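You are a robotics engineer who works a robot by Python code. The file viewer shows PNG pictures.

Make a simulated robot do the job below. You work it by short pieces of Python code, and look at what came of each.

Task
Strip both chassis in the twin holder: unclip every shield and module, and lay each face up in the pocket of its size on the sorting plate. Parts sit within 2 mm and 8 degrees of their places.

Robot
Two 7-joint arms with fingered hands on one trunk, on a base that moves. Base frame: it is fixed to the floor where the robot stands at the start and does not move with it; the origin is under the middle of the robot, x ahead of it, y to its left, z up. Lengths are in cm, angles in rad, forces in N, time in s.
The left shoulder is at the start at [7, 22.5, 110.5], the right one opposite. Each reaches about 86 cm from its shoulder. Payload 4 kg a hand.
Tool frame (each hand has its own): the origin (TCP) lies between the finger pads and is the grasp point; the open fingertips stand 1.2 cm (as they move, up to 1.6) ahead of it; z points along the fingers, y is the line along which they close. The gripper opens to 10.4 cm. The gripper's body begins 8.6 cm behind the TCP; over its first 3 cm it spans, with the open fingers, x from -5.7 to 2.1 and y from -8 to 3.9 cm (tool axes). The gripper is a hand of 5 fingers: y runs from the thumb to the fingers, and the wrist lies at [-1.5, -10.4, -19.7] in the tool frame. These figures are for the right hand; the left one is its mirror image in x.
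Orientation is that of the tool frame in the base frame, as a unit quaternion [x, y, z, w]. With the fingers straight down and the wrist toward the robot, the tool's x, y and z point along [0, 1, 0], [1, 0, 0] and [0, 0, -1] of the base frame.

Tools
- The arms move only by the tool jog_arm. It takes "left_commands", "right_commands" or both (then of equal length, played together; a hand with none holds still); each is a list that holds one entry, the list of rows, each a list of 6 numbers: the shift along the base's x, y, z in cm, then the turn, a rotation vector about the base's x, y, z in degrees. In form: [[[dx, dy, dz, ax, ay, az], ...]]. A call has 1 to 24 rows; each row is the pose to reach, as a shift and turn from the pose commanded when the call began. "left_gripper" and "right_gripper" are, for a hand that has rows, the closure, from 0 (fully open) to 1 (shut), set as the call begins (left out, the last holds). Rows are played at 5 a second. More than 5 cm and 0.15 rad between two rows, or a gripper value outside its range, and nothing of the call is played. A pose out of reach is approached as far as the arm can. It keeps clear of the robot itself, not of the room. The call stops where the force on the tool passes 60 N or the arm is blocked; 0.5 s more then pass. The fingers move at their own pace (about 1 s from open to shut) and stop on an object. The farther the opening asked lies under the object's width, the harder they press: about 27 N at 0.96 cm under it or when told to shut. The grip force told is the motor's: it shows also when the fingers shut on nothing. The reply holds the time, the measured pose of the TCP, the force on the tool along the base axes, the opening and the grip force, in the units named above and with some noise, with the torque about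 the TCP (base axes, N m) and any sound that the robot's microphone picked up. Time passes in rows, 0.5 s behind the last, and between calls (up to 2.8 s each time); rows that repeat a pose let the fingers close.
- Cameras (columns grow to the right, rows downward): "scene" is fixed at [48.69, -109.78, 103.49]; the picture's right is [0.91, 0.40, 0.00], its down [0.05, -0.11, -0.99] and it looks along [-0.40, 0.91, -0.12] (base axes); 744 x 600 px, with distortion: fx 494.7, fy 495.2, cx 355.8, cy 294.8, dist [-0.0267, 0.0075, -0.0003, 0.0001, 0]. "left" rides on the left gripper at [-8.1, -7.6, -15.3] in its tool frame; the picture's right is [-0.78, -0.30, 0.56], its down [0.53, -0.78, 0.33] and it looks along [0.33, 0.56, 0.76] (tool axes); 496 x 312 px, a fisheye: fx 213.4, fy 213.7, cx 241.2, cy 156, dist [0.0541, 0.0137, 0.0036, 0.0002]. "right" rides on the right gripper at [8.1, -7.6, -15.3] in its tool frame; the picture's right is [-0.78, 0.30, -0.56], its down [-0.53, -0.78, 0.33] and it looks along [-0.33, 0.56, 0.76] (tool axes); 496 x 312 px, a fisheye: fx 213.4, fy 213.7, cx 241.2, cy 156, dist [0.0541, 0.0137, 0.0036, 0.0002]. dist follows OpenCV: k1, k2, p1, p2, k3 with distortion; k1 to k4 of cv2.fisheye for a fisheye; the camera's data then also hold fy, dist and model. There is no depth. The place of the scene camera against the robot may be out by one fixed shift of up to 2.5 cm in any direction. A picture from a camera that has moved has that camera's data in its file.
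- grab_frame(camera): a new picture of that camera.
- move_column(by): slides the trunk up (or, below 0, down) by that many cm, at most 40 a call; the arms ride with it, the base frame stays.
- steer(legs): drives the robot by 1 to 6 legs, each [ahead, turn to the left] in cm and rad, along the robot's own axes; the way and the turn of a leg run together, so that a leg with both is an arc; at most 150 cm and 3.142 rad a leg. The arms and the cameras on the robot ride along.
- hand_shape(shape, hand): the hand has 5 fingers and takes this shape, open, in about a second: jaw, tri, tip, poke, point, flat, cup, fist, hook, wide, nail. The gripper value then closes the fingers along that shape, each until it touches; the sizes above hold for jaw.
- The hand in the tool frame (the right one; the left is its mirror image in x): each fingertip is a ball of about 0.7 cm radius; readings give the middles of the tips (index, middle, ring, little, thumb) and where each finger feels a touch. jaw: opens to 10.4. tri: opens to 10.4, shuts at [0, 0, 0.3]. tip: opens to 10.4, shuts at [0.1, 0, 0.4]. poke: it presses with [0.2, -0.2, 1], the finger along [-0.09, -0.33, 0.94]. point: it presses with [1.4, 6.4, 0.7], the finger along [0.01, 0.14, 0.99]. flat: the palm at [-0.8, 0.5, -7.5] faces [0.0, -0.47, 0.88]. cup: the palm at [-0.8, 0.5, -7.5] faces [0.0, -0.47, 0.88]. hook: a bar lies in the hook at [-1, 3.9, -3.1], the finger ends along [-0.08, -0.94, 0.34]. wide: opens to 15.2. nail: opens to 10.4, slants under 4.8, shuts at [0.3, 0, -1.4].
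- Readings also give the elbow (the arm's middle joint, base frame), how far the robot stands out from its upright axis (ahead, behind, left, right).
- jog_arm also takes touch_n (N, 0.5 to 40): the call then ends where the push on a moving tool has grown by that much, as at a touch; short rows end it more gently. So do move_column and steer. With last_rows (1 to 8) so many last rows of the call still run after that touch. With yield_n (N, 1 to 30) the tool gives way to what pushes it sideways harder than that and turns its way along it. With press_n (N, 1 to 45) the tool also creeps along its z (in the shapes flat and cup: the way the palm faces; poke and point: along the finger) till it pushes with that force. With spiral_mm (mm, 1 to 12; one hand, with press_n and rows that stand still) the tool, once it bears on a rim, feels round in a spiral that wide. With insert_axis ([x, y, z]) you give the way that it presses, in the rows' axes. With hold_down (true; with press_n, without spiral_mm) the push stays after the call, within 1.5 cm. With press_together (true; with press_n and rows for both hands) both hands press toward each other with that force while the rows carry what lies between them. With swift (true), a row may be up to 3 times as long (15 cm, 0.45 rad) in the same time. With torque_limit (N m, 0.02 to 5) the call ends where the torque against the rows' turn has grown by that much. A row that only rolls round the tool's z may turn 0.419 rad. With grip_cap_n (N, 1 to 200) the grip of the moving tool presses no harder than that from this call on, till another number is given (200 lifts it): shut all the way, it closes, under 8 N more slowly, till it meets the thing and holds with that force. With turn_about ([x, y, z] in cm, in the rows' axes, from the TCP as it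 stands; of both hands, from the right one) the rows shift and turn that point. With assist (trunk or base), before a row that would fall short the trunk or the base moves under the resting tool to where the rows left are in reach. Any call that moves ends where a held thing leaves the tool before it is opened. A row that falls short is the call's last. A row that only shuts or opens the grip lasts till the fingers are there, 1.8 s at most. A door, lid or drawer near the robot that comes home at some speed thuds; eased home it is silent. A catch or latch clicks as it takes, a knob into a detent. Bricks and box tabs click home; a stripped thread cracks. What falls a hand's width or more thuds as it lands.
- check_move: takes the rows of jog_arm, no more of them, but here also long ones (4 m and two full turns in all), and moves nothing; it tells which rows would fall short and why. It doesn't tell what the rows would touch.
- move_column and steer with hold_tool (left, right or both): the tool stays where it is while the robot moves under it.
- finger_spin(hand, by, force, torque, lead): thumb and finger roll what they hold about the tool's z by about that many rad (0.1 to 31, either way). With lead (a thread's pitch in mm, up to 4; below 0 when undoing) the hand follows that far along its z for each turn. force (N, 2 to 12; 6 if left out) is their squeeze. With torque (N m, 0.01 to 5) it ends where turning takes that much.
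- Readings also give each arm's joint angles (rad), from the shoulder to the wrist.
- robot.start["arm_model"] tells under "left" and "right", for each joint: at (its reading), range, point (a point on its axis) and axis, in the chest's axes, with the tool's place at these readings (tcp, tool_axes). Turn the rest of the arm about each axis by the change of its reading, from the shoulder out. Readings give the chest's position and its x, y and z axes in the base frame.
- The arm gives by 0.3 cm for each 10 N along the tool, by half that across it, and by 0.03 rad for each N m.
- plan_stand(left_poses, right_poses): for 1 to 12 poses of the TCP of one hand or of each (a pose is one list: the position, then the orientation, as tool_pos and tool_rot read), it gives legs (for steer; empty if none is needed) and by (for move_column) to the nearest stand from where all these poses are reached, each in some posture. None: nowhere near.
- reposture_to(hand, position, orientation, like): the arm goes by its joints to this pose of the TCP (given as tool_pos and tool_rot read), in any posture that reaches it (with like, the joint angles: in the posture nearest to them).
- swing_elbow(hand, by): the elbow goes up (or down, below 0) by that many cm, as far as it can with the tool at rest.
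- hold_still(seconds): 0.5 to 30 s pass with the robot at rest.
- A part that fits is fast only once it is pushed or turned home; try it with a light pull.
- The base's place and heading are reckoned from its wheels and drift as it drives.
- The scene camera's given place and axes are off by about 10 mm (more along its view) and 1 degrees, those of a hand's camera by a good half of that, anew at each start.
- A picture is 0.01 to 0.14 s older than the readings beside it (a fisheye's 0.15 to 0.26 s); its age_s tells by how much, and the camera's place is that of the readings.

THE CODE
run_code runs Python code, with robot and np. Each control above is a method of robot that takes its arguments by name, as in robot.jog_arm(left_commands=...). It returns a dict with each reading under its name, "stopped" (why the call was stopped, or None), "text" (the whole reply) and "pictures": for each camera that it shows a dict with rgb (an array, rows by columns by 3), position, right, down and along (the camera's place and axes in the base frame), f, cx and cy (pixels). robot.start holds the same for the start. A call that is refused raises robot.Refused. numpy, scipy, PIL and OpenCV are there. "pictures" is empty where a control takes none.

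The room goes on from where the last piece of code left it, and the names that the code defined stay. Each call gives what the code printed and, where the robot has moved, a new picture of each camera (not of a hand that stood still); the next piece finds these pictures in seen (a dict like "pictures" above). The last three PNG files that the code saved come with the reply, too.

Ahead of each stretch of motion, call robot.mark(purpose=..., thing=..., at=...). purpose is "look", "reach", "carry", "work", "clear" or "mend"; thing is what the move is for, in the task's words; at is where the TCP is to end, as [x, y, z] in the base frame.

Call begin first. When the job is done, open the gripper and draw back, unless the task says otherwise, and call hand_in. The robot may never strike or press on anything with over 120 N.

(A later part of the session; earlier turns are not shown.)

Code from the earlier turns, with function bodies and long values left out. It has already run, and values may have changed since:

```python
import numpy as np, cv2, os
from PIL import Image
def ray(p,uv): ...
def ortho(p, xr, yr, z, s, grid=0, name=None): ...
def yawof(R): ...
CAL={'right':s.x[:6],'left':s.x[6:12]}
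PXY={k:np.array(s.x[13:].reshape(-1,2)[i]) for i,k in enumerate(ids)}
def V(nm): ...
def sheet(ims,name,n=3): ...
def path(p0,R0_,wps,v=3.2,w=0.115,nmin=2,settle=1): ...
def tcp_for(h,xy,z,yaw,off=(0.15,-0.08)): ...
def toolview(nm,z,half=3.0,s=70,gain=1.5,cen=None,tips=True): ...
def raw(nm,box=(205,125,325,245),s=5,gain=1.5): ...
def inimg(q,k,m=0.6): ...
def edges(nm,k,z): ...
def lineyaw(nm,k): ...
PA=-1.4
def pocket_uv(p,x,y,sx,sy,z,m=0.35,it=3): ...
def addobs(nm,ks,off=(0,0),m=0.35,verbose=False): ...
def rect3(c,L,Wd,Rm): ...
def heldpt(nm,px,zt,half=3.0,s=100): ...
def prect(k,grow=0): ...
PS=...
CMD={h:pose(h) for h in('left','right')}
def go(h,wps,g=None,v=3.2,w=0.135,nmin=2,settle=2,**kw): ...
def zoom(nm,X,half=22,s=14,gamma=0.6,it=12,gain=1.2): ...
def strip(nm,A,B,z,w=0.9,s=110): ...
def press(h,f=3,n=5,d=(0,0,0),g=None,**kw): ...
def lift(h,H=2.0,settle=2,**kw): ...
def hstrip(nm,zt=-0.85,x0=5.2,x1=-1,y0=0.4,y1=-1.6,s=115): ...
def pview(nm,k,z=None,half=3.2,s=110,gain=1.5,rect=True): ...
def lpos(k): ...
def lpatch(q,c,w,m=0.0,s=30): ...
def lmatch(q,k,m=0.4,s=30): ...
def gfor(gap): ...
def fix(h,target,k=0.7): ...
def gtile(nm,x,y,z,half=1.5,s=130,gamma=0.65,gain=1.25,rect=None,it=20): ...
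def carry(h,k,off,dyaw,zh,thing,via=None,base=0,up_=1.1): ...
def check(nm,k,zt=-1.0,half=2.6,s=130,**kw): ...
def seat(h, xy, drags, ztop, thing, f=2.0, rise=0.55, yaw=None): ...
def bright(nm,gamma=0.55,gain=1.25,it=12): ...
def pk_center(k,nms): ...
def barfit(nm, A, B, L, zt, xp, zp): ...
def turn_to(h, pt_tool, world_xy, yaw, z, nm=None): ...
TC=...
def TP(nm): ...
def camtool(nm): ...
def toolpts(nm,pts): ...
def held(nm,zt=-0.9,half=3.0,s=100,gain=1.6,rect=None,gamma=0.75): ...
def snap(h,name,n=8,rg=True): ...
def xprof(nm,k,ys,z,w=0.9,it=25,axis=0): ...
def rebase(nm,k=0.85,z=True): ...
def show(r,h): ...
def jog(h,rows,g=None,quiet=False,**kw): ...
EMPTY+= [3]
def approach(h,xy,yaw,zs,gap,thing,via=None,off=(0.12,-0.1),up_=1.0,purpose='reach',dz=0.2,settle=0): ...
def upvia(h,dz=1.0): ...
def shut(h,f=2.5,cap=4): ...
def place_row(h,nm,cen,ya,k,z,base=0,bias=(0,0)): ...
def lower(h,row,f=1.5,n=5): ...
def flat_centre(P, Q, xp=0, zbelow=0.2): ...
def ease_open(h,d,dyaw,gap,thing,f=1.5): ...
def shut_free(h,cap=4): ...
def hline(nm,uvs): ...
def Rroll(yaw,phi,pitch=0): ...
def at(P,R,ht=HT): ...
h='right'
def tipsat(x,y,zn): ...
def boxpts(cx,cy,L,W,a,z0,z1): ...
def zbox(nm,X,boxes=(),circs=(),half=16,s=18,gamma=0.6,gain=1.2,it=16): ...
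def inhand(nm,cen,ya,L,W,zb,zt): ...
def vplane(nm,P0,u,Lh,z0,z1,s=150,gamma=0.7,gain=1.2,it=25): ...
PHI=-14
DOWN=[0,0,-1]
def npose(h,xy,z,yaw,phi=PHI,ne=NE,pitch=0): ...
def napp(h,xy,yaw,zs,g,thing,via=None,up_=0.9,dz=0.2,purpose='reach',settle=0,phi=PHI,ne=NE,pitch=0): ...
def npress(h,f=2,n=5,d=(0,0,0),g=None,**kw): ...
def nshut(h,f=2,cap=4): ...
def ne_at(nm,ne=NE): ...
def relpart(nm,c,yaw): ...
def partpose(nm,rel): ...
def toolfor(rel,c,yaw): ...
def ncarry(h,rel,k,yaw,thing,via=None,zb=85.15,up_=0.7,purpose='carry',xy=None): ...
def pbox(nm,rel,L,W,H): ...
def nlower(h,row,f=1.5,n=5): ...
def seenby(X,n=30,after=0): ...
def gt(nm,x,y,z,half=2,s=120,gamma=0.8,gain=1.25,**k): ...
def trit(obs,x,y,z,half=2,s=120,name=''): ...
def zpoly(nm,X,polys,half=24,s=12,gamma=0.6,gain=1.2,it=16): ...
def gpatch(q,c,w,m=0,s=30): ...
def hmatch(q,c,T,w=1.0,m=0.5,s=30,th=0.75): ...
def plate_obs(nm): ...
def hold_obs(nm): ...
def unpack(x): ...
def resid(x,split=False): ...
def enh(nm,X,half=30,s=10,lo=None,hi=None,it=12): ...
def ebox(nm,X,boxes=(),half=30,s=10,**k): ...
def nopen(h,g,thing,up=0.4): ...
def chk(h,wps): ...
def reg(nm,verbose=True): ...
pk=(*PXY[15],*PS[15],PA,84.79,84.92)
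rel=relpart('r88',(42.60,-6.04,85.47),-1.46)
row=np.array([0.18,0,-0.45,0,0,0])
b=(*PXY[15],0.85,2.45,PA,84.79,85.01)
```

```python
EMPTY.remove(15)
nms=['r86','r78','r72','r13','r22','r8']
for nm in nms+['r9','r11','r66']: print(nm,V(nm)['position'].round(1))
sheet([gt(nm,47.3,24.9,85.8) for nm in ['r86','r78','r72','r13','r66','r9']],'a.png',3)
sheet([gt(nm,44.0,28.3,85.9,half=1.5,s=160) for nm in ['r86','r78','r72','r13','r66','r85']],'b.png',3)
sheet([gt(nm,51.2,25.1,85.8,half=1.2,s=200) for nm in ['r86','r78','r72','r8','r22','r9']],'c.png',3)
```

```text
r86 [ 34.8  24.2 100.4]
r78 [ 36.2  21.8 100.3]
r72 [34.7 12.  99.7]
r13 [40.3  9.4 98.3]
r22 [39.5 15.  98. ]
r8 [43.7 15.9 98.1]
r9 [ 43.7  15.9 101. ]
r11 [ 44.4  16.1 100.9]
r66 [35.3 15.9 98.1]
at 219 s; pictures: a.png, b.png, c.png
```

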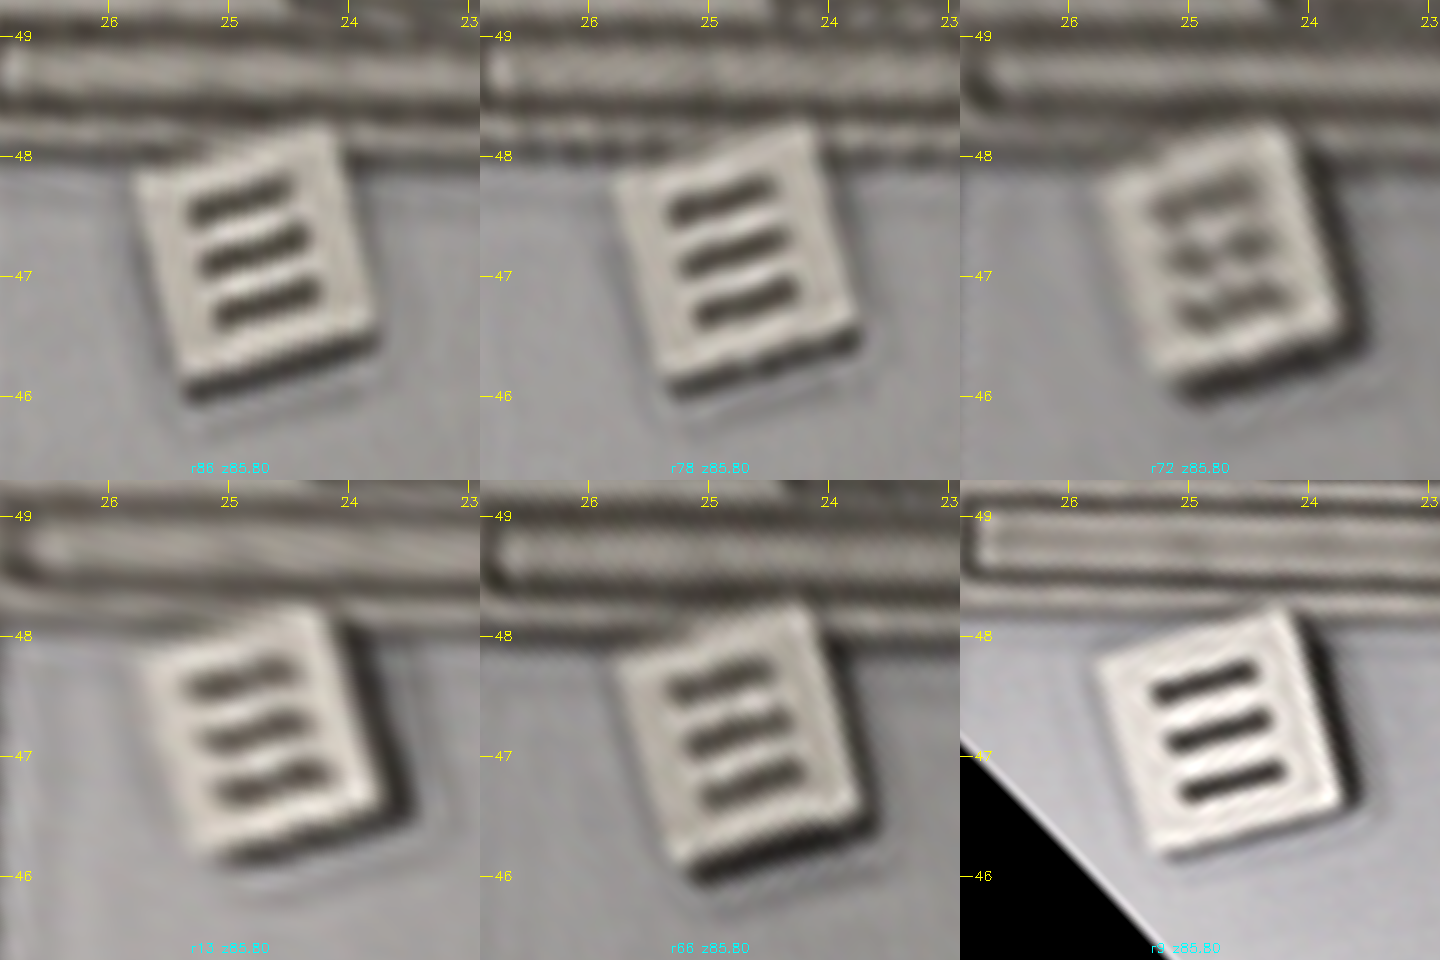

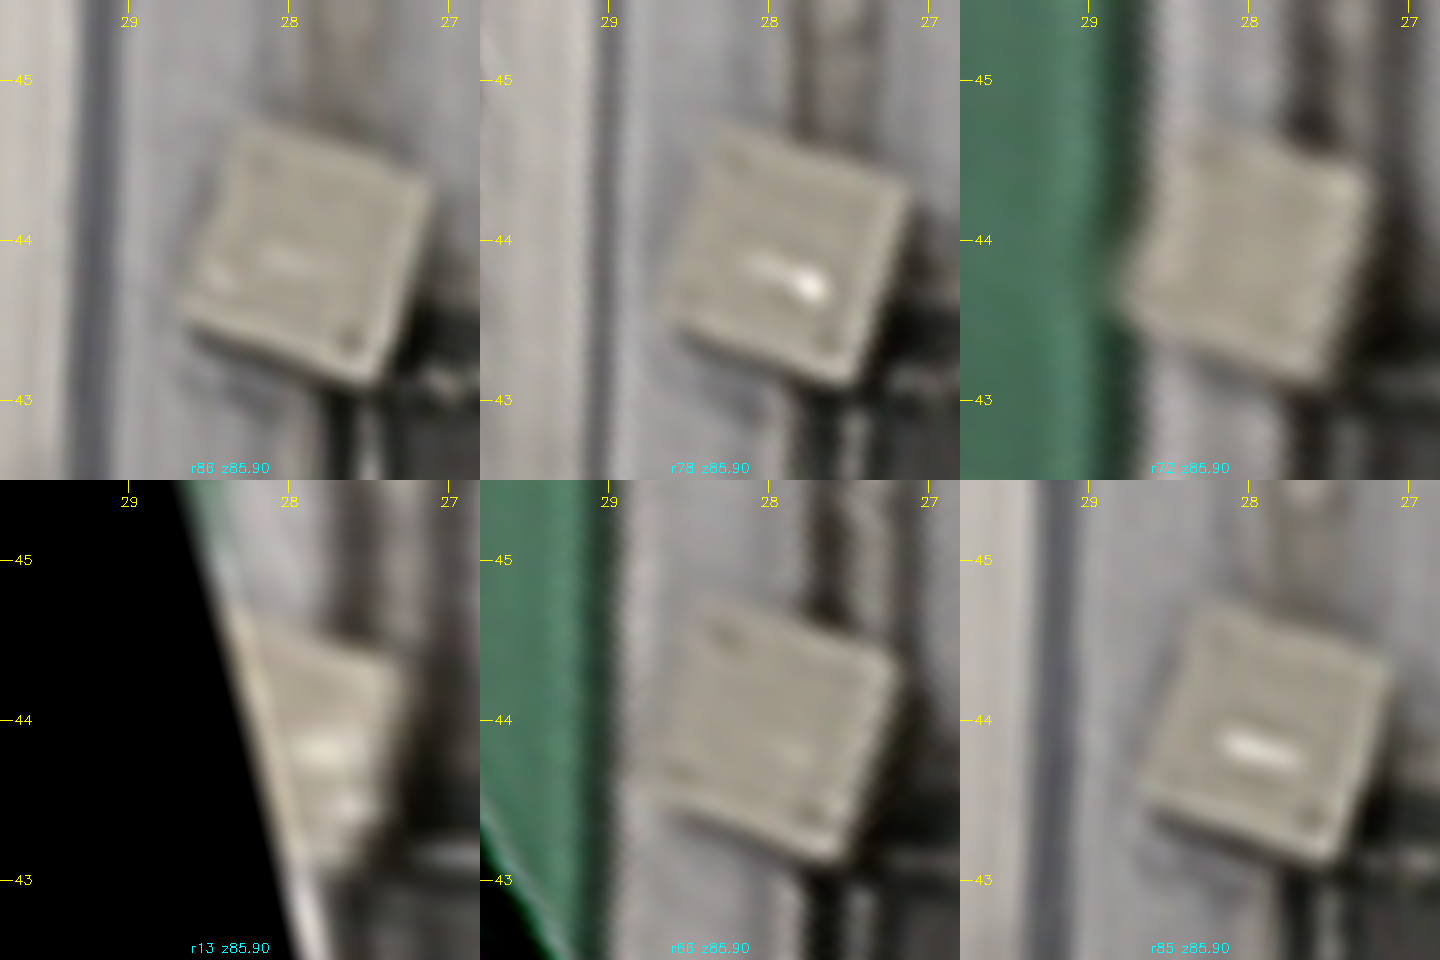

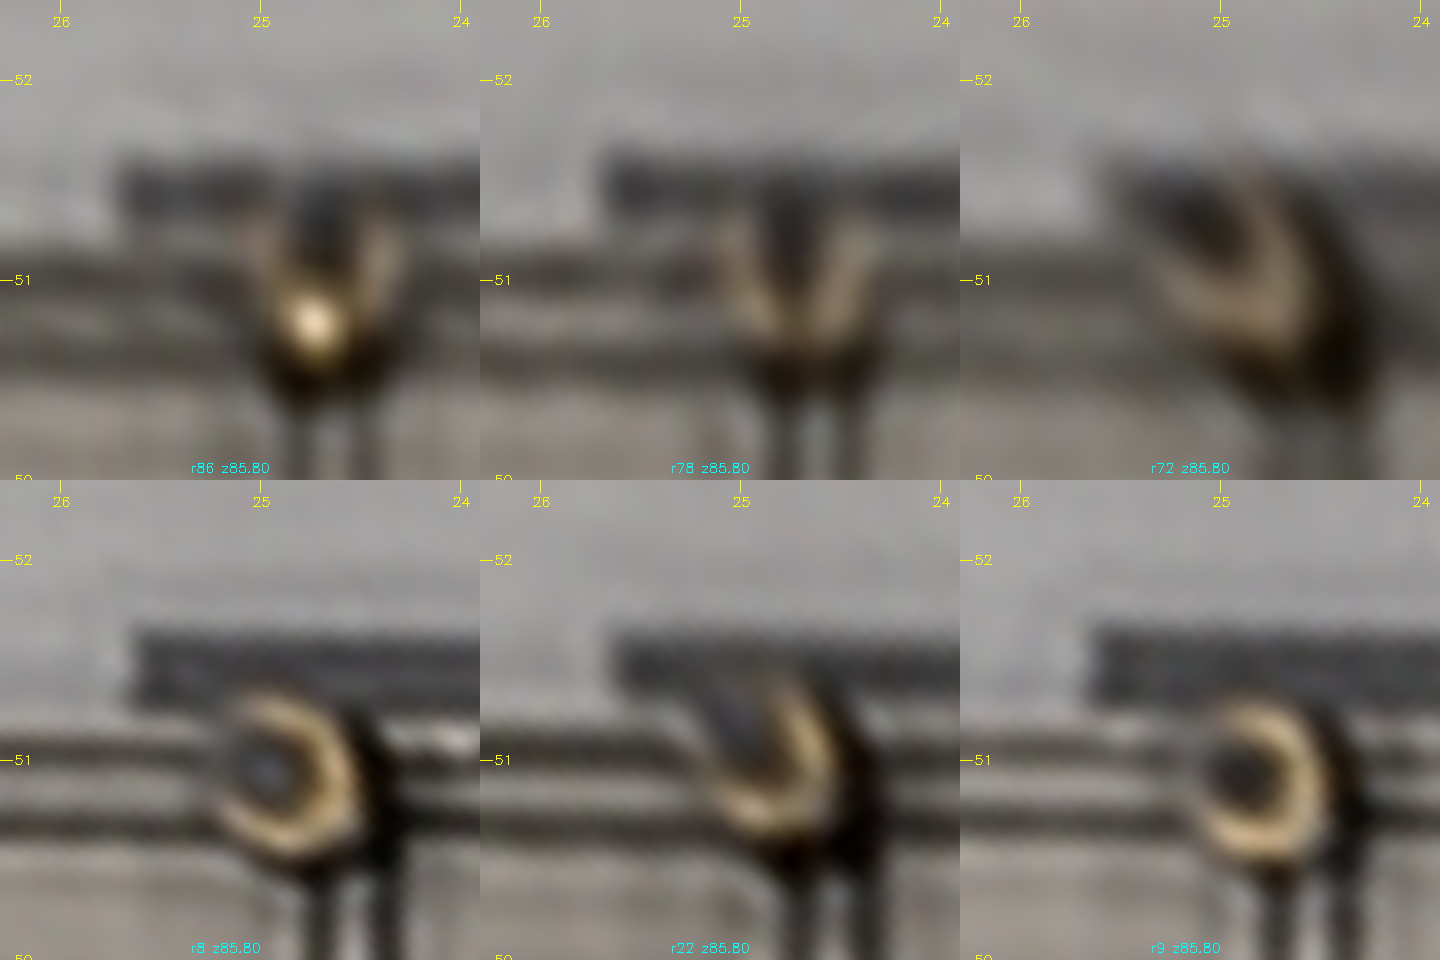

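```python
a=(47.3,24.9,85.8); nn=['r86','r78','r72','r13','r66','r9']
def T6(px,a,nn,**k): return trit([(n,*p) for n,p in zip(nn,px) if p],*a,**k)
SIM=[T6([(133,175),(131,177),(133,185),(137,175),(133,178),(133,178)],a,nn,name='TL'),T6([(332,122),(330,118),(322,118),(320,122),(323,120),(327,125)],a,nn,name='TR'),
T6([(378,325),(378,322),(385,325),(385,325),(382,325),(383,322)],a,nn,name='BR'),T6([(180,380),(180,382),(190,385),(192,380),(187,383),(190,378)],a,nn,name='BL')]
def quad(Q):
    Q=np.array(Q); c=Q.mean(0); u=(Q[0]+Q[1]-Q[2]-Q[3])/2; v=(Q[0]+Q[3]-Q[1]-Q[2])/2
    print('centre',c.round(2),'size %.2f x %.2f'%(np.linalg.norm(u),np.linalg.norm(v)),'yaw %.1f %.1f'%(np.degrees(np.arctan2(u[1],u[0])),np.degrees(np.arctan2(v[1],v[0]))-90),'slope u %.1f v %.1f'%(np.degrees(np.arcsin(u[2]/np.linalg.norm(u))),np.degrees(np.arcsin(v[2]/np.linalg.norm(v)))))
quad(SIM)
a=(44.0,28.3,85.9); nn=['r86','r78','r72','r66']; k=dict(half=1.5,s=160)
SQ=[T6([(235,115),(240,118),(240,125),(225,115)],a,nn,name='TL',**k),T6([(437,183),(433,183),(412,183),(422,178)],a,nn,name='TR',**k),T6([(373,390),(368,388),(362,392),(358,385)],a,nn,name='BR',**k),T6([(178,320),(175,315),(155,310),(165,315)],a,nn,name='BL',**k)]
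quad(SQ)
a=(51.2,25.1,85.8); nn=['r86','r78','r72','r8','r22','r9']; k=dict(half=1.2,s=200)
T6([(325,235),(310,235),(240,220),(268,288),(255,245),(285,295)],a,nn,name='lens',**k)
T6([(118,158),(122,155),(130,158),(130,150),(128,145),(128,143)],a,nn,name='clamp corner',**k)
print(pk_center(5,['r88','r89','r90','r91']),PXY[5]); print(pk_center(8,['r88','r89','r81','r84']),PXY[8]); print(pk_center(17,['r88','r89','r81','r77']),PXY[17]);print(pk_center(9,['r88','r89','r56','r57']),PXY[9])
for xy,yws in (((47.2,24.75),(14,104)),((43.9,27.9),(-18,72)),((50.85,24.7),(0,45,90))):
    for yw in yws:
        tp,tR=npose(h,xy,85.8,yw); print(xy,yw,chk(h,[(tp+[0,0,1.5],tR),(tp,tR)])[:260].split('right fingertips')[0])
```

```text
TL [47.83 25.8  85.78] res 0.4
TR [48.23 24.14 85.88] res 0.3
BR [46.63 23.74 85.76] res 0.2
BL [46.17 25.4  85.72] res 0.4
centre [47.21 24.77 85.79] size 1.68 x 1.72 yaw 13.8 14.4 slope u 3.3 v -2.3
TL [44.73 28.3  85.95] res 0.5
TR [44.25 27.03 86.07] res 0.3
BR [43.01 27.45 86.  ] res 0.3
BL [43.45 28.64 86.04] res 0.4
centre [43.86 27.86 86.01] size 1.32 x 1.31 yaw -16.8 -20.3 slope u -0.5 v -1.9
lens [50.73 24.65 86.25] res 0.5
clamp corner [51.72 25.72 85.71] res 0.3
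5 r88 [50.33 -6.61] size 1.59 1.64 edge mid [0.01 0.03]
5 r89 [50.34 -6.6 ] size 1.59 1.65 edge mid [0.01 0.03]
5 r90 [50.34 -6.61] size 1.61 1.64 edge mid [0.01 0.03]
5 r91 [50.33 -6.62] size 1.59 1.68 edge mid [0.01 0.02]
[50.33727363 -6.60875604] [50.2949348  -6.63285955]
8 r88 [46.49  0.06] size 1.24 1.32 edge mid [-0.01  0.02]
8 r89 [46.5   0.07] size 1.22 1.30 edge mid [0.01 0.01]
8 r81 [46.47  0.05] size 1.30 1.29 edge mid [-0.01  0.  ]
8 r84 [46.46  0.04] size 1.28 1.30 edge mid [-0.02 -0.01]
[46.48184776  0.0556444 ] [46.46926985  0.04248355]
17 r88 [39.8   3.47] size 0.71 0.68 edge mid [-0.01 -0.03]
17 r89 [39.81  3.47] size 0.72 0.68 edge mid [ 0.   -0.03]
17 r81 [39.77  3.47] size 0.68 0.68 edge mid [-0.02 -0.03]
17 r77 [39.81  3.48] size 0.70 0.73 edge mid [0. 0.]
[39.79620265  3.47517924] [39.80069726  3.48060549]
9 r88 [46.38 -2.85] size 1.13 1.61 edge mid [-0.01  0.01]
9 r89 [46.39 -2.84] size 1.14 1.60 edge mid [0.   0.02]
9 r56 [46.36 -2.79] size 1.21 1.53 edge mid [-0.02  0.03]
9 r57 [46.35 -2.81] size 1.21 1.56 edge mid [-0.03  0.03]
[46.37188032 -2.82278389] [46.36398028 -2.85502178]
(47.2, 24.75) 14 every row is in reach

(47.2, 24.75) 104 right hand would fall short: row 2 (row 2: the arm would meet the robot's body; short by 1.5 cm and 0.0 rad; the last pose is in reach with the trunk moved by -5.0 cm; with assist the robot looks for a place from which the rows are in reach)

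(43.9, 27.9) -18 right hand would fall short: row 1, 2 (row 1: the arm would meet the robot's body; short by 3.1 cm and 0.017 rad; no clear posture reaches the last pose from here; it does with the tool turned by [0.227, 0.105, 0.052] rad about the base axes; with assist the r
(43.9, 27.9) 72 every row is in reach

(50.85, 24.7) 0 every row is in reach

(50.85, 24.7) 45 every row is in reach

(50.85, 24.7) 90 every row is in reach
at 219 s; pictures: scene
```

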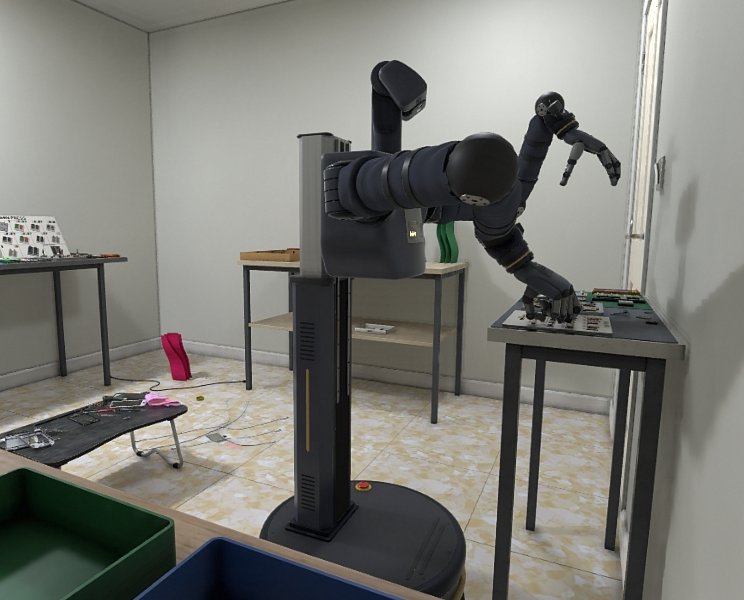

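```python
PXY[5]=np.array([50.31,-6.62]); PS[5]=(1.68,1.68)
X=(50.75,24.65,85.9); nn=['r7','r8','r9','r11','r22','r86']
ims=[zbox(nm,X,half=10,s=12,gamma=.55,gain=1.4,it=25) for nm in nn]
for yw in (0,22,45,67):
    ims+=[zbox(nm,X,[(50.73,24.65,.66,.66,yw,85.68,85.92)],half=10,s=12,gamma=.55,gain=1.4,it=25) for nm in nn]
sheet(ims,'a.png',6)
```

```text
at 219 s; pictures: a.png
```

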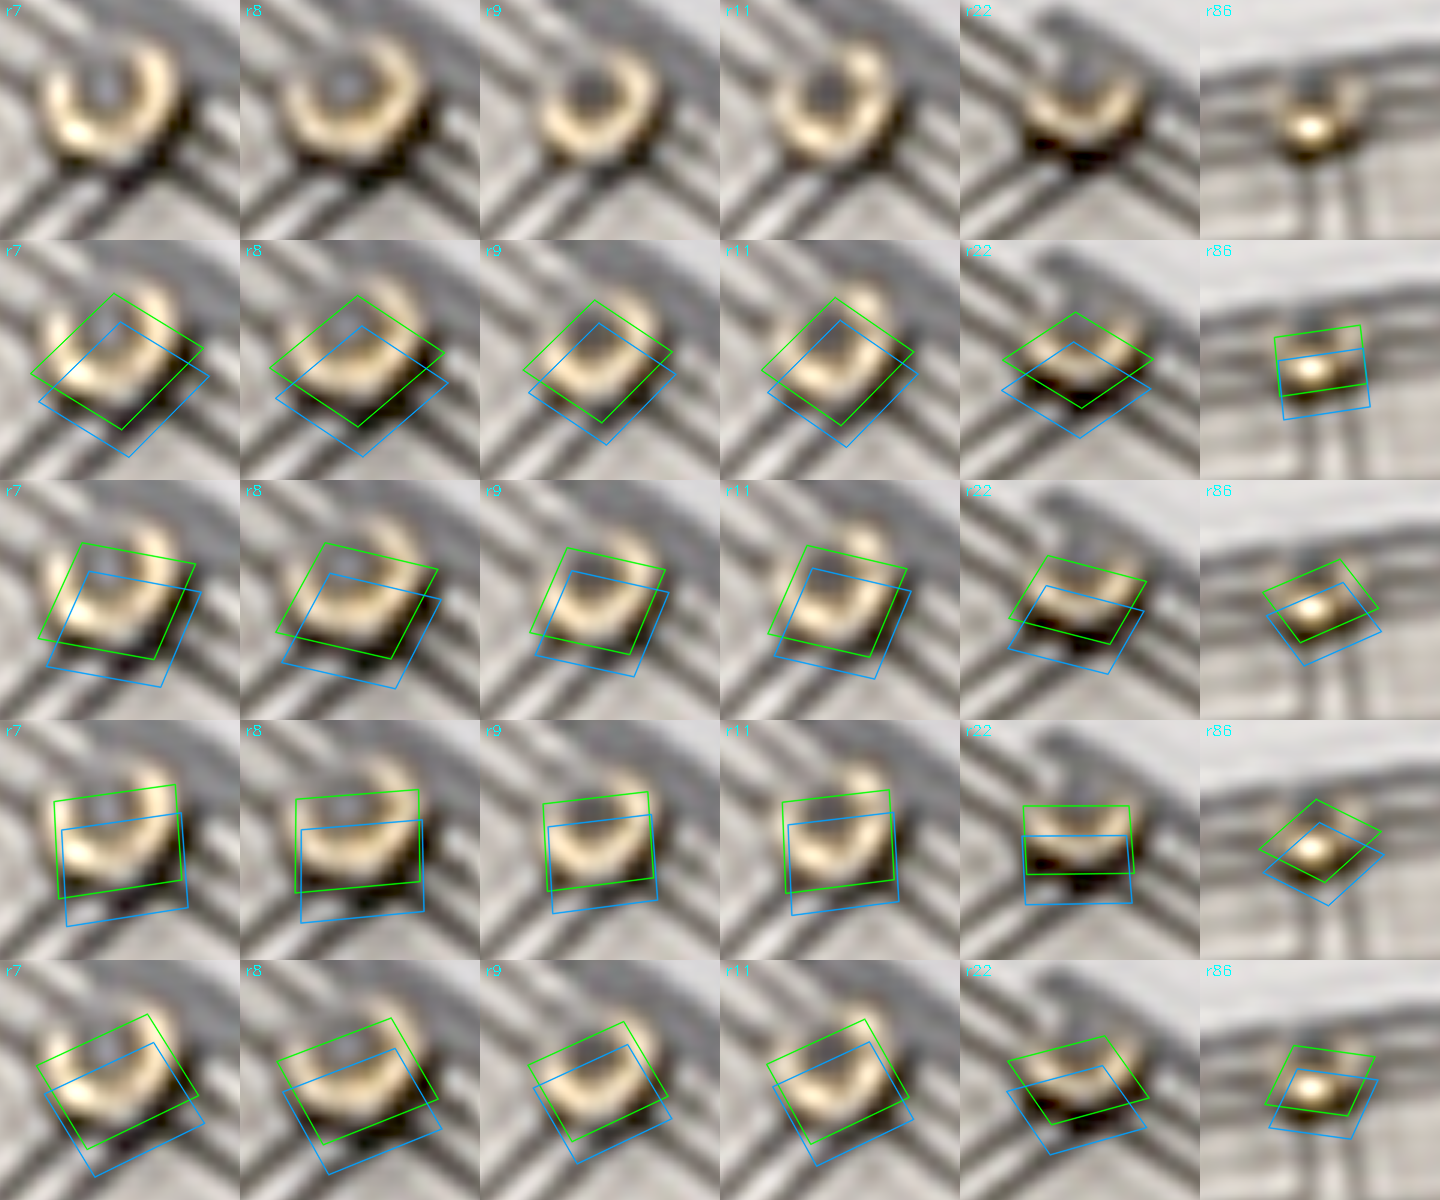

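```python
seenby((56.5,17.3,84.6),22)
```

```text
17.4 r10 [167.0, 91.0] -172 50 False
18.7 r8 [175.0, 78.0] -173 46 True
18.8 r7 [165.0, 84.0] -173 48 True
20.3 r11 [164.0, 105.0] -174 53 True
20.8 r9 [165.0, 97.0] -173 51 True
20.8 r38 [107.0, 26.0] -146 39 True
20.9 r36 [107.0, 27.0] -146 39 True
20.9 r37 [106.0, 27.0] -146 39 True
21.3 r35 [113.0, 29.0] -146 40 True
21.7 r23 [188.0, 47.0] -172 37 True
21.8 r22 [187.0, 48.0] -172 37 True
21.8 r24 [188.0, 49.0] -173 38 True
22.1 r21 [188.0, 50.0] -172 38 True
22.2 r14 [261.0, 103.0] -142 36 False
22.7 r13 [260.0, 106.0] -154 37 True
22.9 r12 [254.0, 112.0] -154 39 True
23.3 r15 [251.0, 112.0] -143 40 True
25.1 r64 [215.0, 40.0] -176 32 True
25.2 r66 [216.0, 39.0] -176 32 True
25.2 r67 [217.0, 39.0] -176 32 True
25.3 r68 [217.0, 38.0] -176 32 True
25.8 r79 [226.0, 65.0] 168 35 True
at 219 s; pictures: none, as the robot has not moved
```

```python
nn=['r8','r9','r38','r15','r86','r84']
sheet([gt(nm,56.4,17.2,84.6,half=3,s=80,gamma=.7,gain=1.4) for nm in nn],'a.png',3)
im1=ortho(bright('r9',.6,1.35),(52,67),(5,31),84.3,50,1); im2=ortho(bright('r11',.6,1.35),(52,67),(5,31),84.3,50,1)
sheet([im1,im2],'b.png',1)
for nm in nn: print(nm,V(nm)['position'].round(1))
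```

```text
r8 [43.7 15.9 98.1]
r9 [ 43.7  15.9 101. ]
r38 [43.2  8.5 97.8]
r15 [42.2  6.6 99.6]
r86 [ 34.8  24.2 100.4]
r84 [ 42.8   1.3 100.2]
at 219 s; pictures: a.png, b.png
```

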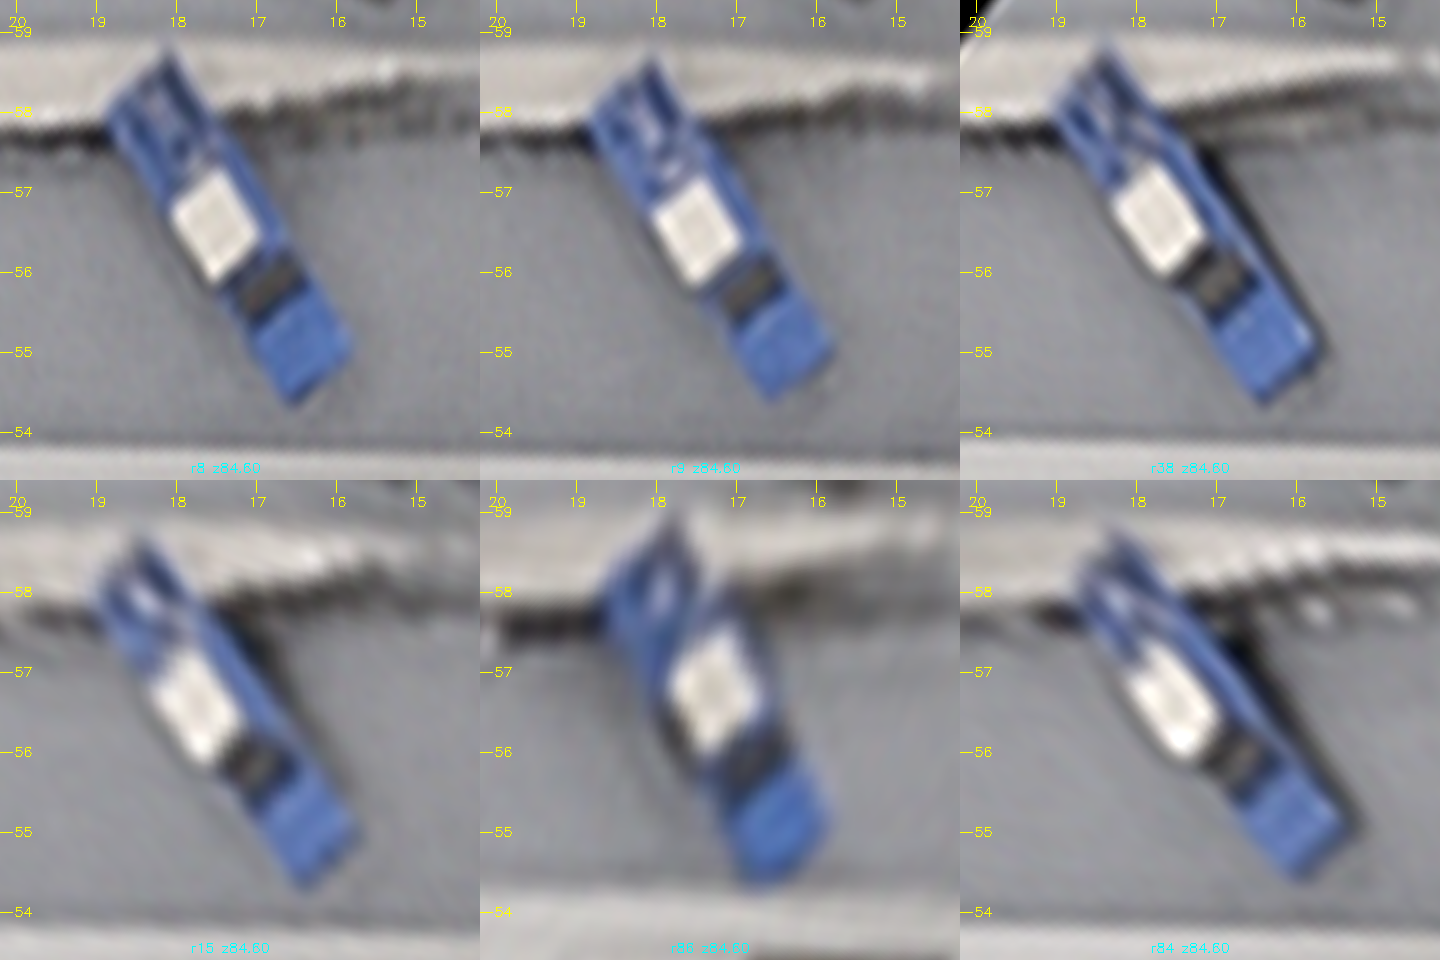

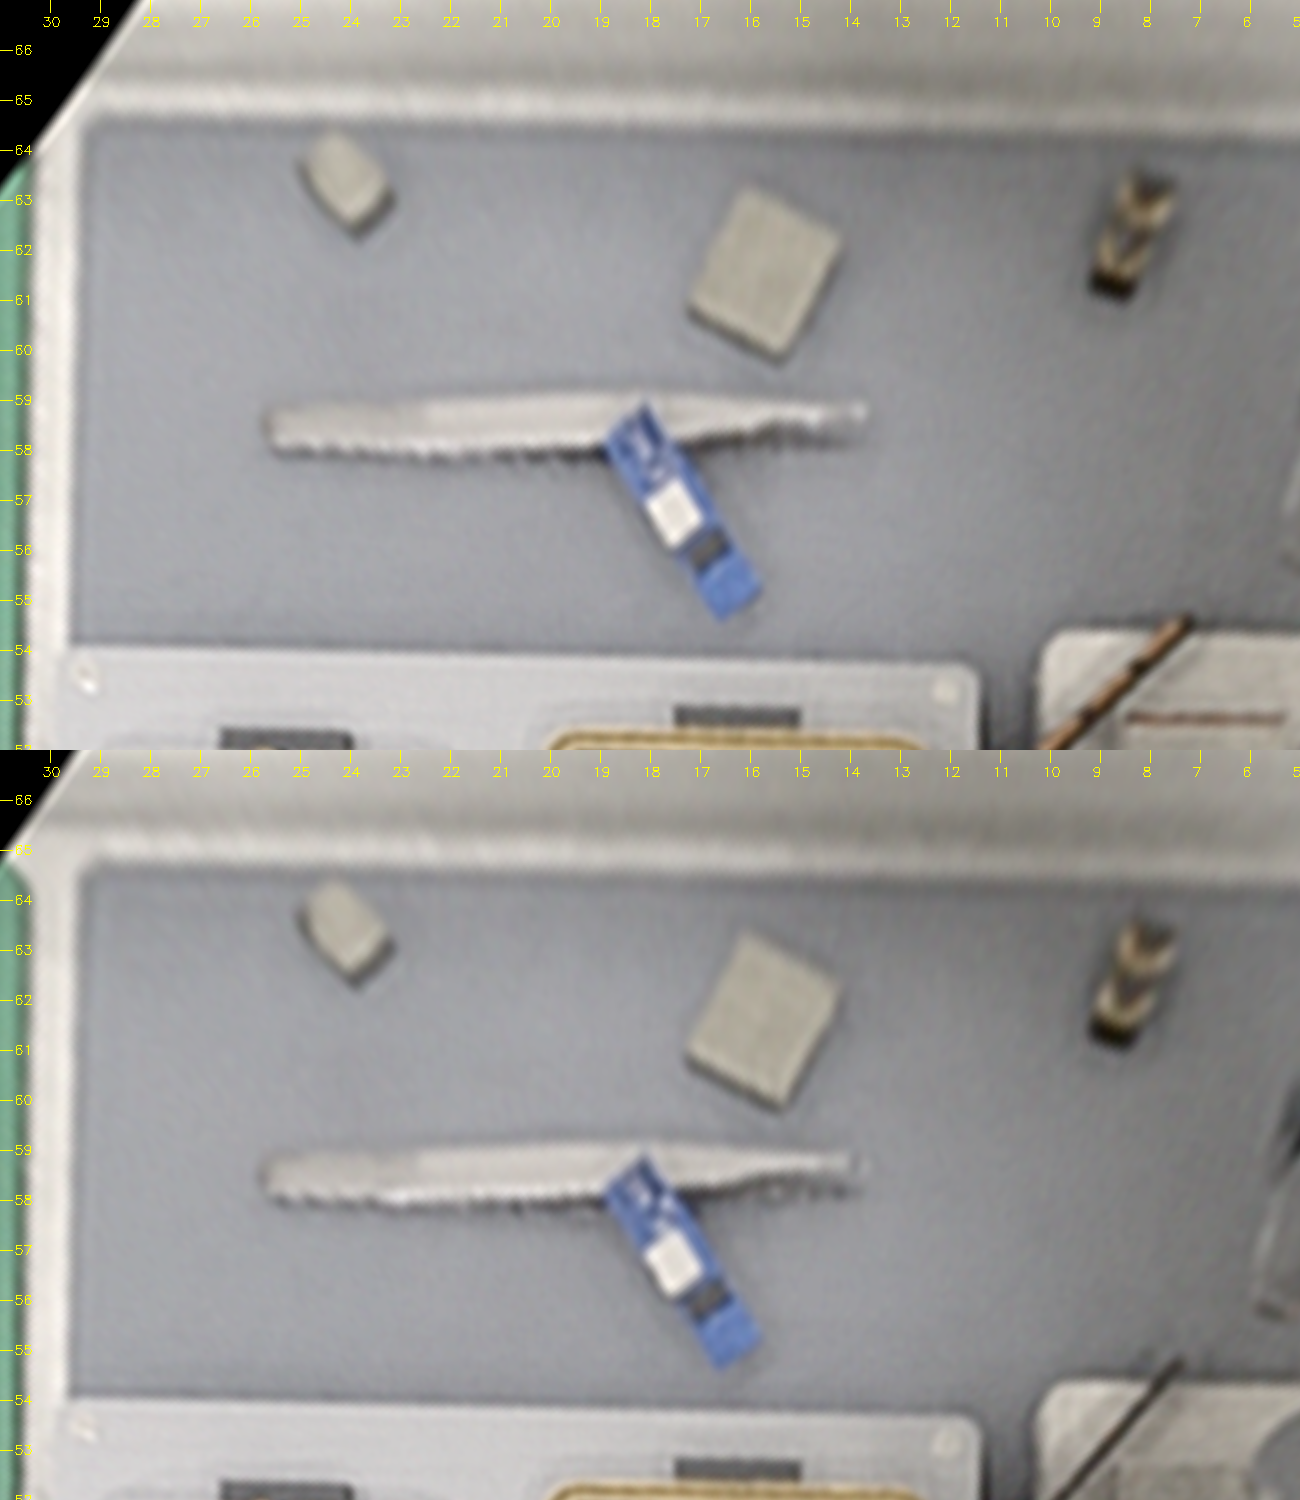

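```python
a=(56.4,17.2,84.6); nn=['r8','r9','r38','r15','r86']; k=dict(half=3,s=80)
LS=[T6([(103,112),(106,115),(93,112),(88,110),(118,112)],a,nn,name='far left',**k),T6([(168,45),(172,52),(145,45),(143,52),(195,25)],a,nn,name='far right',**k),
T6([(354,350),(356,348),(358,345),(358,350),(352,345)],a,nn,name='near right',**k),T6([(292,405),(290,402),(300,403),(305,408),(278,415)],a,nn,name='near left',**k)]
quad(LS)
T6([(220,167),(220,175),(192,162),(195,165),(245,150)],a,nn,name='metal far',**k);T6([(213,285),(215,287),(205,275),(205,285),(225,275)],a,nn,name='metal near',**k)
for yw,ph in ((-59,-14),(-59,-22),(-45,-22),(121,-7),(110,-7),(31,-14)):
    tp,tR=npose(h,(56.4,17.2),84.6,yw,ph); print(yw,ph,chk(h,[(tp+[0,0,1.5],tR),(tp,tR)])[:300].split('right fingertips')[0])
```

```text
far left [57.71 18.83 84.86] res 0.4
far right [58.23 18.   85.13] res 0.4
near right [55.12 15.77 84.53] res 0.3
near left [54.57 16.59 84.31] res 0.5
centre [56.41 17.3  84.71] size 3.89 x 1.02 yaw 35.6 32.9 slope u 8.6 v -13.8
metal far [56.79 17.39 85.12] res 0.3
metal near [55.69 17.49 84.8 ] res 0.6
-59 -14 right hand would fall short: row 1, 2 (row 1: the arm would meet the robot's body; short by 1.5 cm and 0.052 rad; no clear posture reaches the last pose from here; it does with the tool turned by [0.209, 0.122, 0.07] rad about the base axes; with assist the robot looks for a place from which the row
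-59 -22 right hand would fall short: row 2 (row 2: the arm would meet the robot's body; short by 1.3 cm and 0.0 rad; no clear posture reaches the last pose from here; it does with the base 10.0 cm ahead and 0.0 to the left; it does with the tool turned by [0.209, 0.122, 0.105] rad about the base axes; with 
-45 -22 every row is in reach

121 -7 right hand would fall short: row 1, 2 (row 1: joint 2 at its end (1 is at the shoulder); short by 1.8 cm and 0.157 rad; no clear posture reaches the last pose from here; it does with the base 10.0 cm ahead and 0.0 to the left; it does with the tool turned by [0.262, -0.454, 0.0] rad about the base a
110 -7 right hand would fall short: row 1, 2 (row 1: the arm is stretched; short by 0.7 cm and 0.052 rad; no clear posture reaches the last pose from here; it does with the base 10.0 cm ahead and 0.0 to the left; it does with the tool turned by [0.471, -0.227, -0.052] rad about the base axes; with assist t
31 -14 every row is in reach
at 219 s; pictures: scene
```

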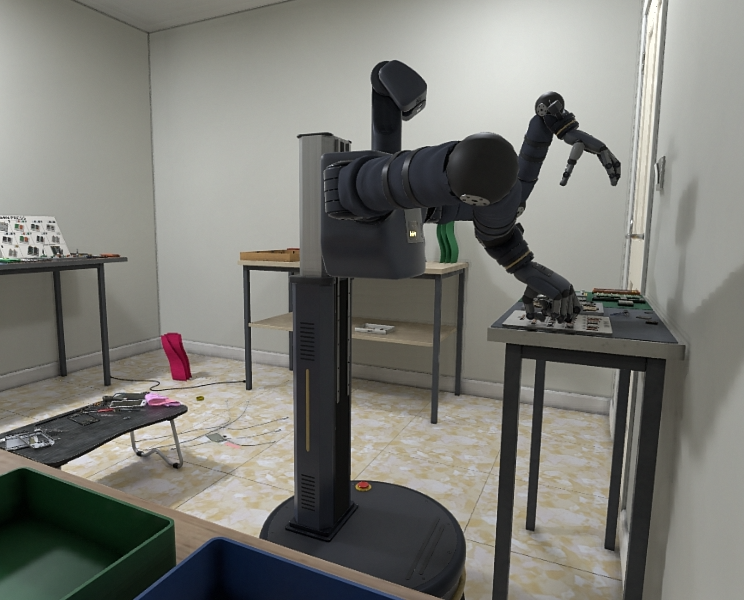

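```python
print(TC); print(CAL)
print(CMD['left'], yawof(CMD['left'][1]))
def chk1(h,xy,z,yw,ph=PHI,pitch=0):
    tp,tR=npose(h,xy,z,yw,ph,pitch=pitch); t=chk(h,[(tp+[0,0,2],tR),(tp,tR)]); print(h,xy,yw,ph,'->',t.split(h+' fingertips')[0][:330].strip())
for a_ in [((56.4,17.3),84.6,-55,-5),((50.7,24.6),85.9,0,-14),((47.2,24.8),85.7,-76,-14),((47.2,24.8),85.7,14,-14),((43.9,27.9),85.9,-18,-14),((61.5,15.7),84.4,62,-14),((61.5,15.7),84.4,52,-14),((63.4,24.1),84.4,35,-22),((62.2,8.4),84.4,70,-22),((62.2,8.4),84.4,60,-22),((50.3,-6.6),85,-1.4,-14),((50.3,-6.6),85,-91.4,-14),((43.1,6.8),85,-1.4,-14),((43,2.9),85,-1.4,-14)]:
    chk1('left',*a_)
```

```text
{'right': (array([  8.04883845,  -7.69818465, -15.28093356]), array([[-0.77597476, -0.53495674, -0.33419225],
       [ 0.29585456, -0.77660721,  0.5561936 ],
       [-0.55707563,  0.3327199 ,  0.76089698]])), 'left': (array([ -8.04883845,  -7.69818465, -15.28093356]), array([[-0.77597476,  0.53495674,  0.33419225],
       [-0.29585456, -0.77660721,  0.5561936 ],
       [ 0.55707563,  0.3327199 ,  0.76089698]]))}
{'right': array([ 0.21792339, -0.2323023 ,  1.54963128, -0.00180017, -0.01133718,  0.00688389, -0.00009628]), 'left': array([-0.24384202,  0.16035216,  1.33145099,  0.00325156,  0.00378521, -0.00025163,  0.00014467])}
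(array([ 48.15,  31.3 , 115.98]), array([[-0.00282885,  0.999996  ,  0.        ],
       [ 0.999996  ,  0.00282885,  0.        ],
       [ 0.        ,  0.        , -1.        ]])) 0.16208130496294637
left (56.4, 17.3) -55 -5 -> every row is in reach
left (50.7, 24.6) 0 -14 -> every row is in reach
left (47.2, 24.8) -76 -14 -> every row is in reach
left (47.2, 24.8) 14 -14 -> every row is in reach
left (43.9, 27.9) -18 -14 -> every row is in reach
left (61.5, 15.7) 62 -14 -> every row is in reach
left (61.5, 15.7) 52 -14 -> every row is in reach
left (63.4, 24.1) 35 -22 -> every row is in reach
left (62.2, 8.4) 70 -22 -> every row is in reach
left (62.2, 8.4) 60 -22 -> every row is in reach
left (50.3, -6.6) -1.4 -14 -> every row is in reach
left (50.3, -6.6) -91.4 -14 -> every row is in reach
left (43.1, 6.8) -1.4 -14 -> every row is in reach
left (43, 2.9) -1.4 -14 -> every row is in reach
at 219 s; pictures: scene
```

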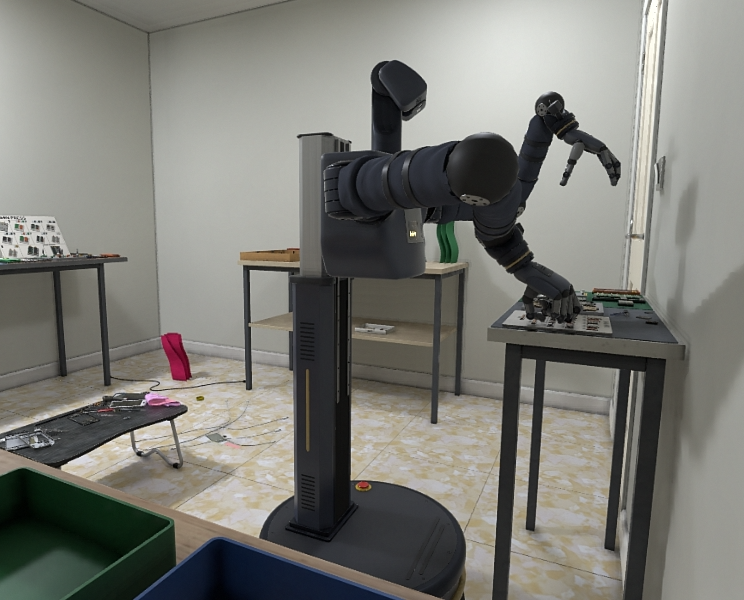

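```python
q=V('r86'); r_=ray(q,(56,260)); P=q['position']+r_*(84.4-q['position'][2])/r_[2]; print(P)
sheet([gt(nm,P[0],P[1],84.4,half=2.5,s=96,gamma=.75,gain=1.3) for nm in ['r85','r86','r87','r78','r80','L0']],'a.png',3)
ortho(bright('r86',.65,1.35),(30,66),(8,42),84.3,32,2,'b.png')
```

```text
[36.94311312 30.81138483 84.4       ]
at 219 s; pictures: a.png, b.png
```

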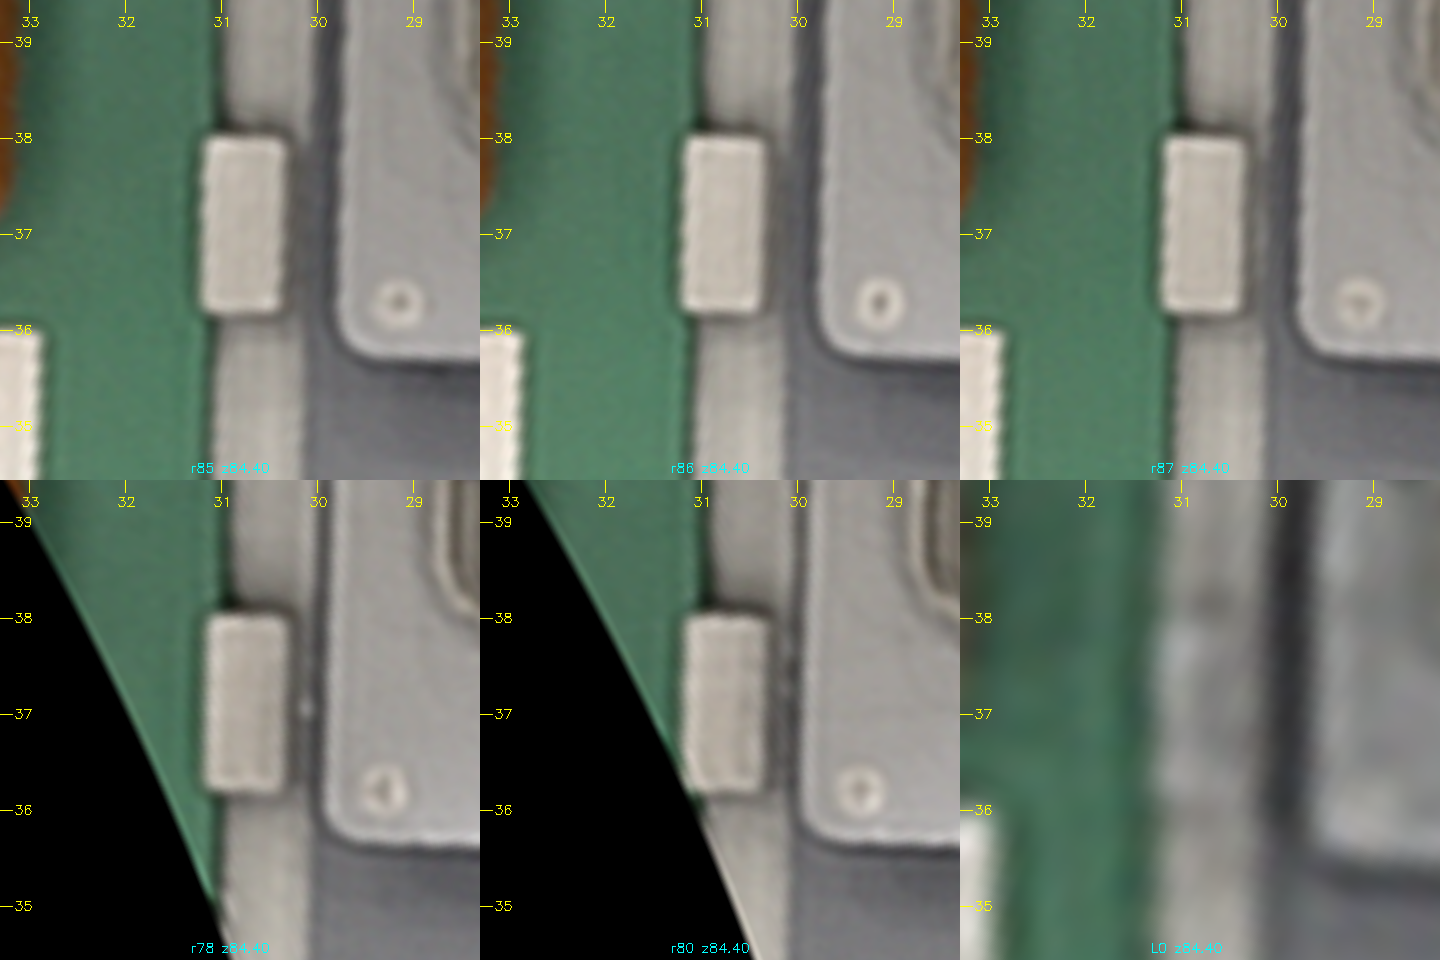

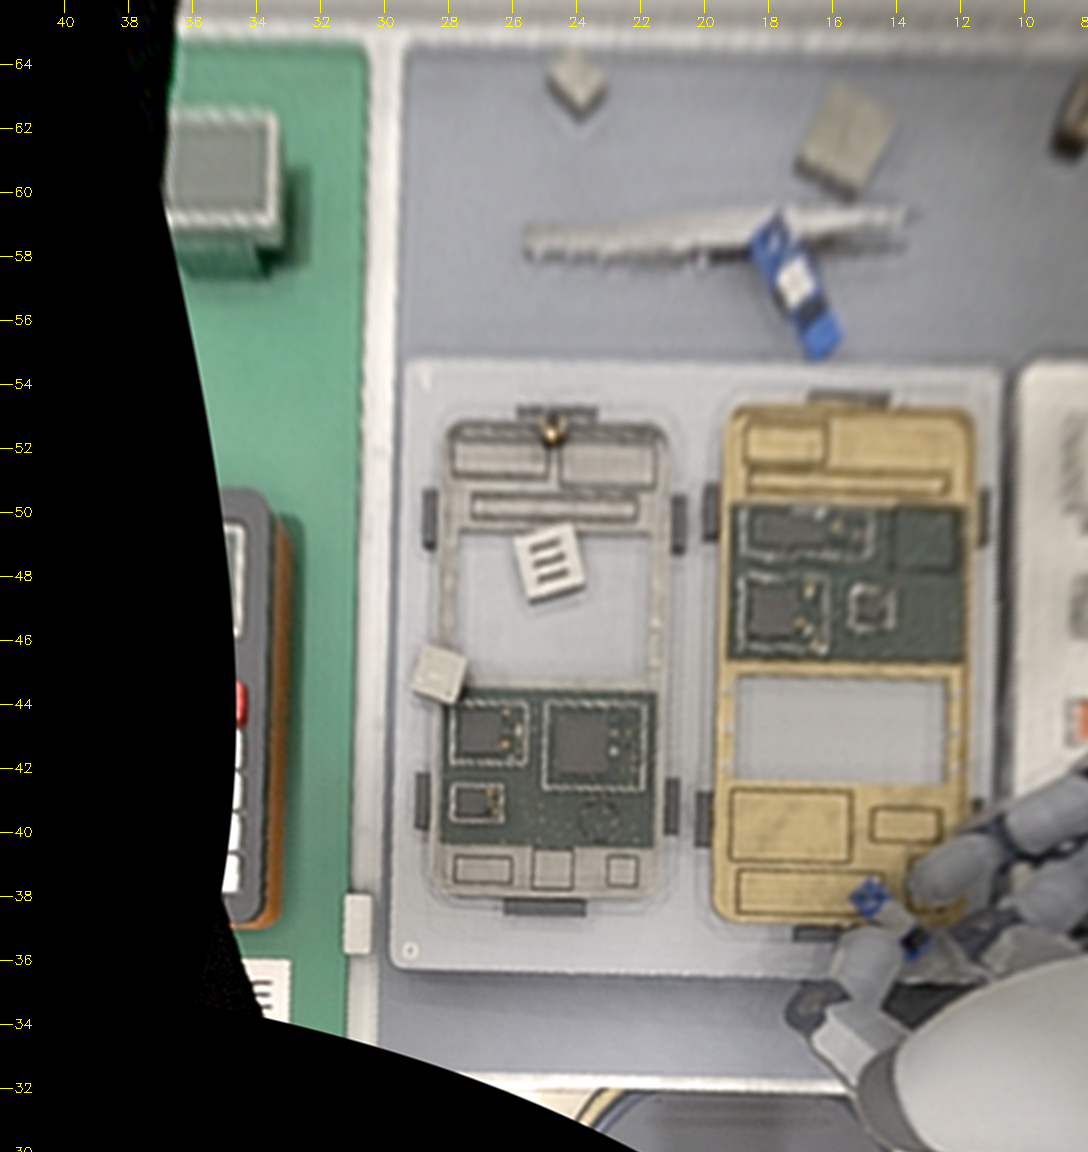

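```python
X=(37.1,30.75,84.4)
sheet([enh(nm,X,half=24,s=10,it=20) for nm in ['r85','r86','r87']]+[zoom(nm,X,half=24,s=10,gamma=1.0,gain=1.5) for nm in ['r78','r86','r70']],'a.png',3)
Image.fromarray(cv2.resize(bright('L0',.7,1.2)['rgb'],None,fx=3,fy=3,interpolation=cv2.INTER_CUBIC)).save('b.png')
sheet([zoom(nm,(42.88,-2.92,85.1),half=16,s=12,gamma=.9,gain=1.3) for nm in ['r81','r88','r57']],'c.png',3)
```

```text
at 219 s; pictures: a.png, b.png, c.png
```

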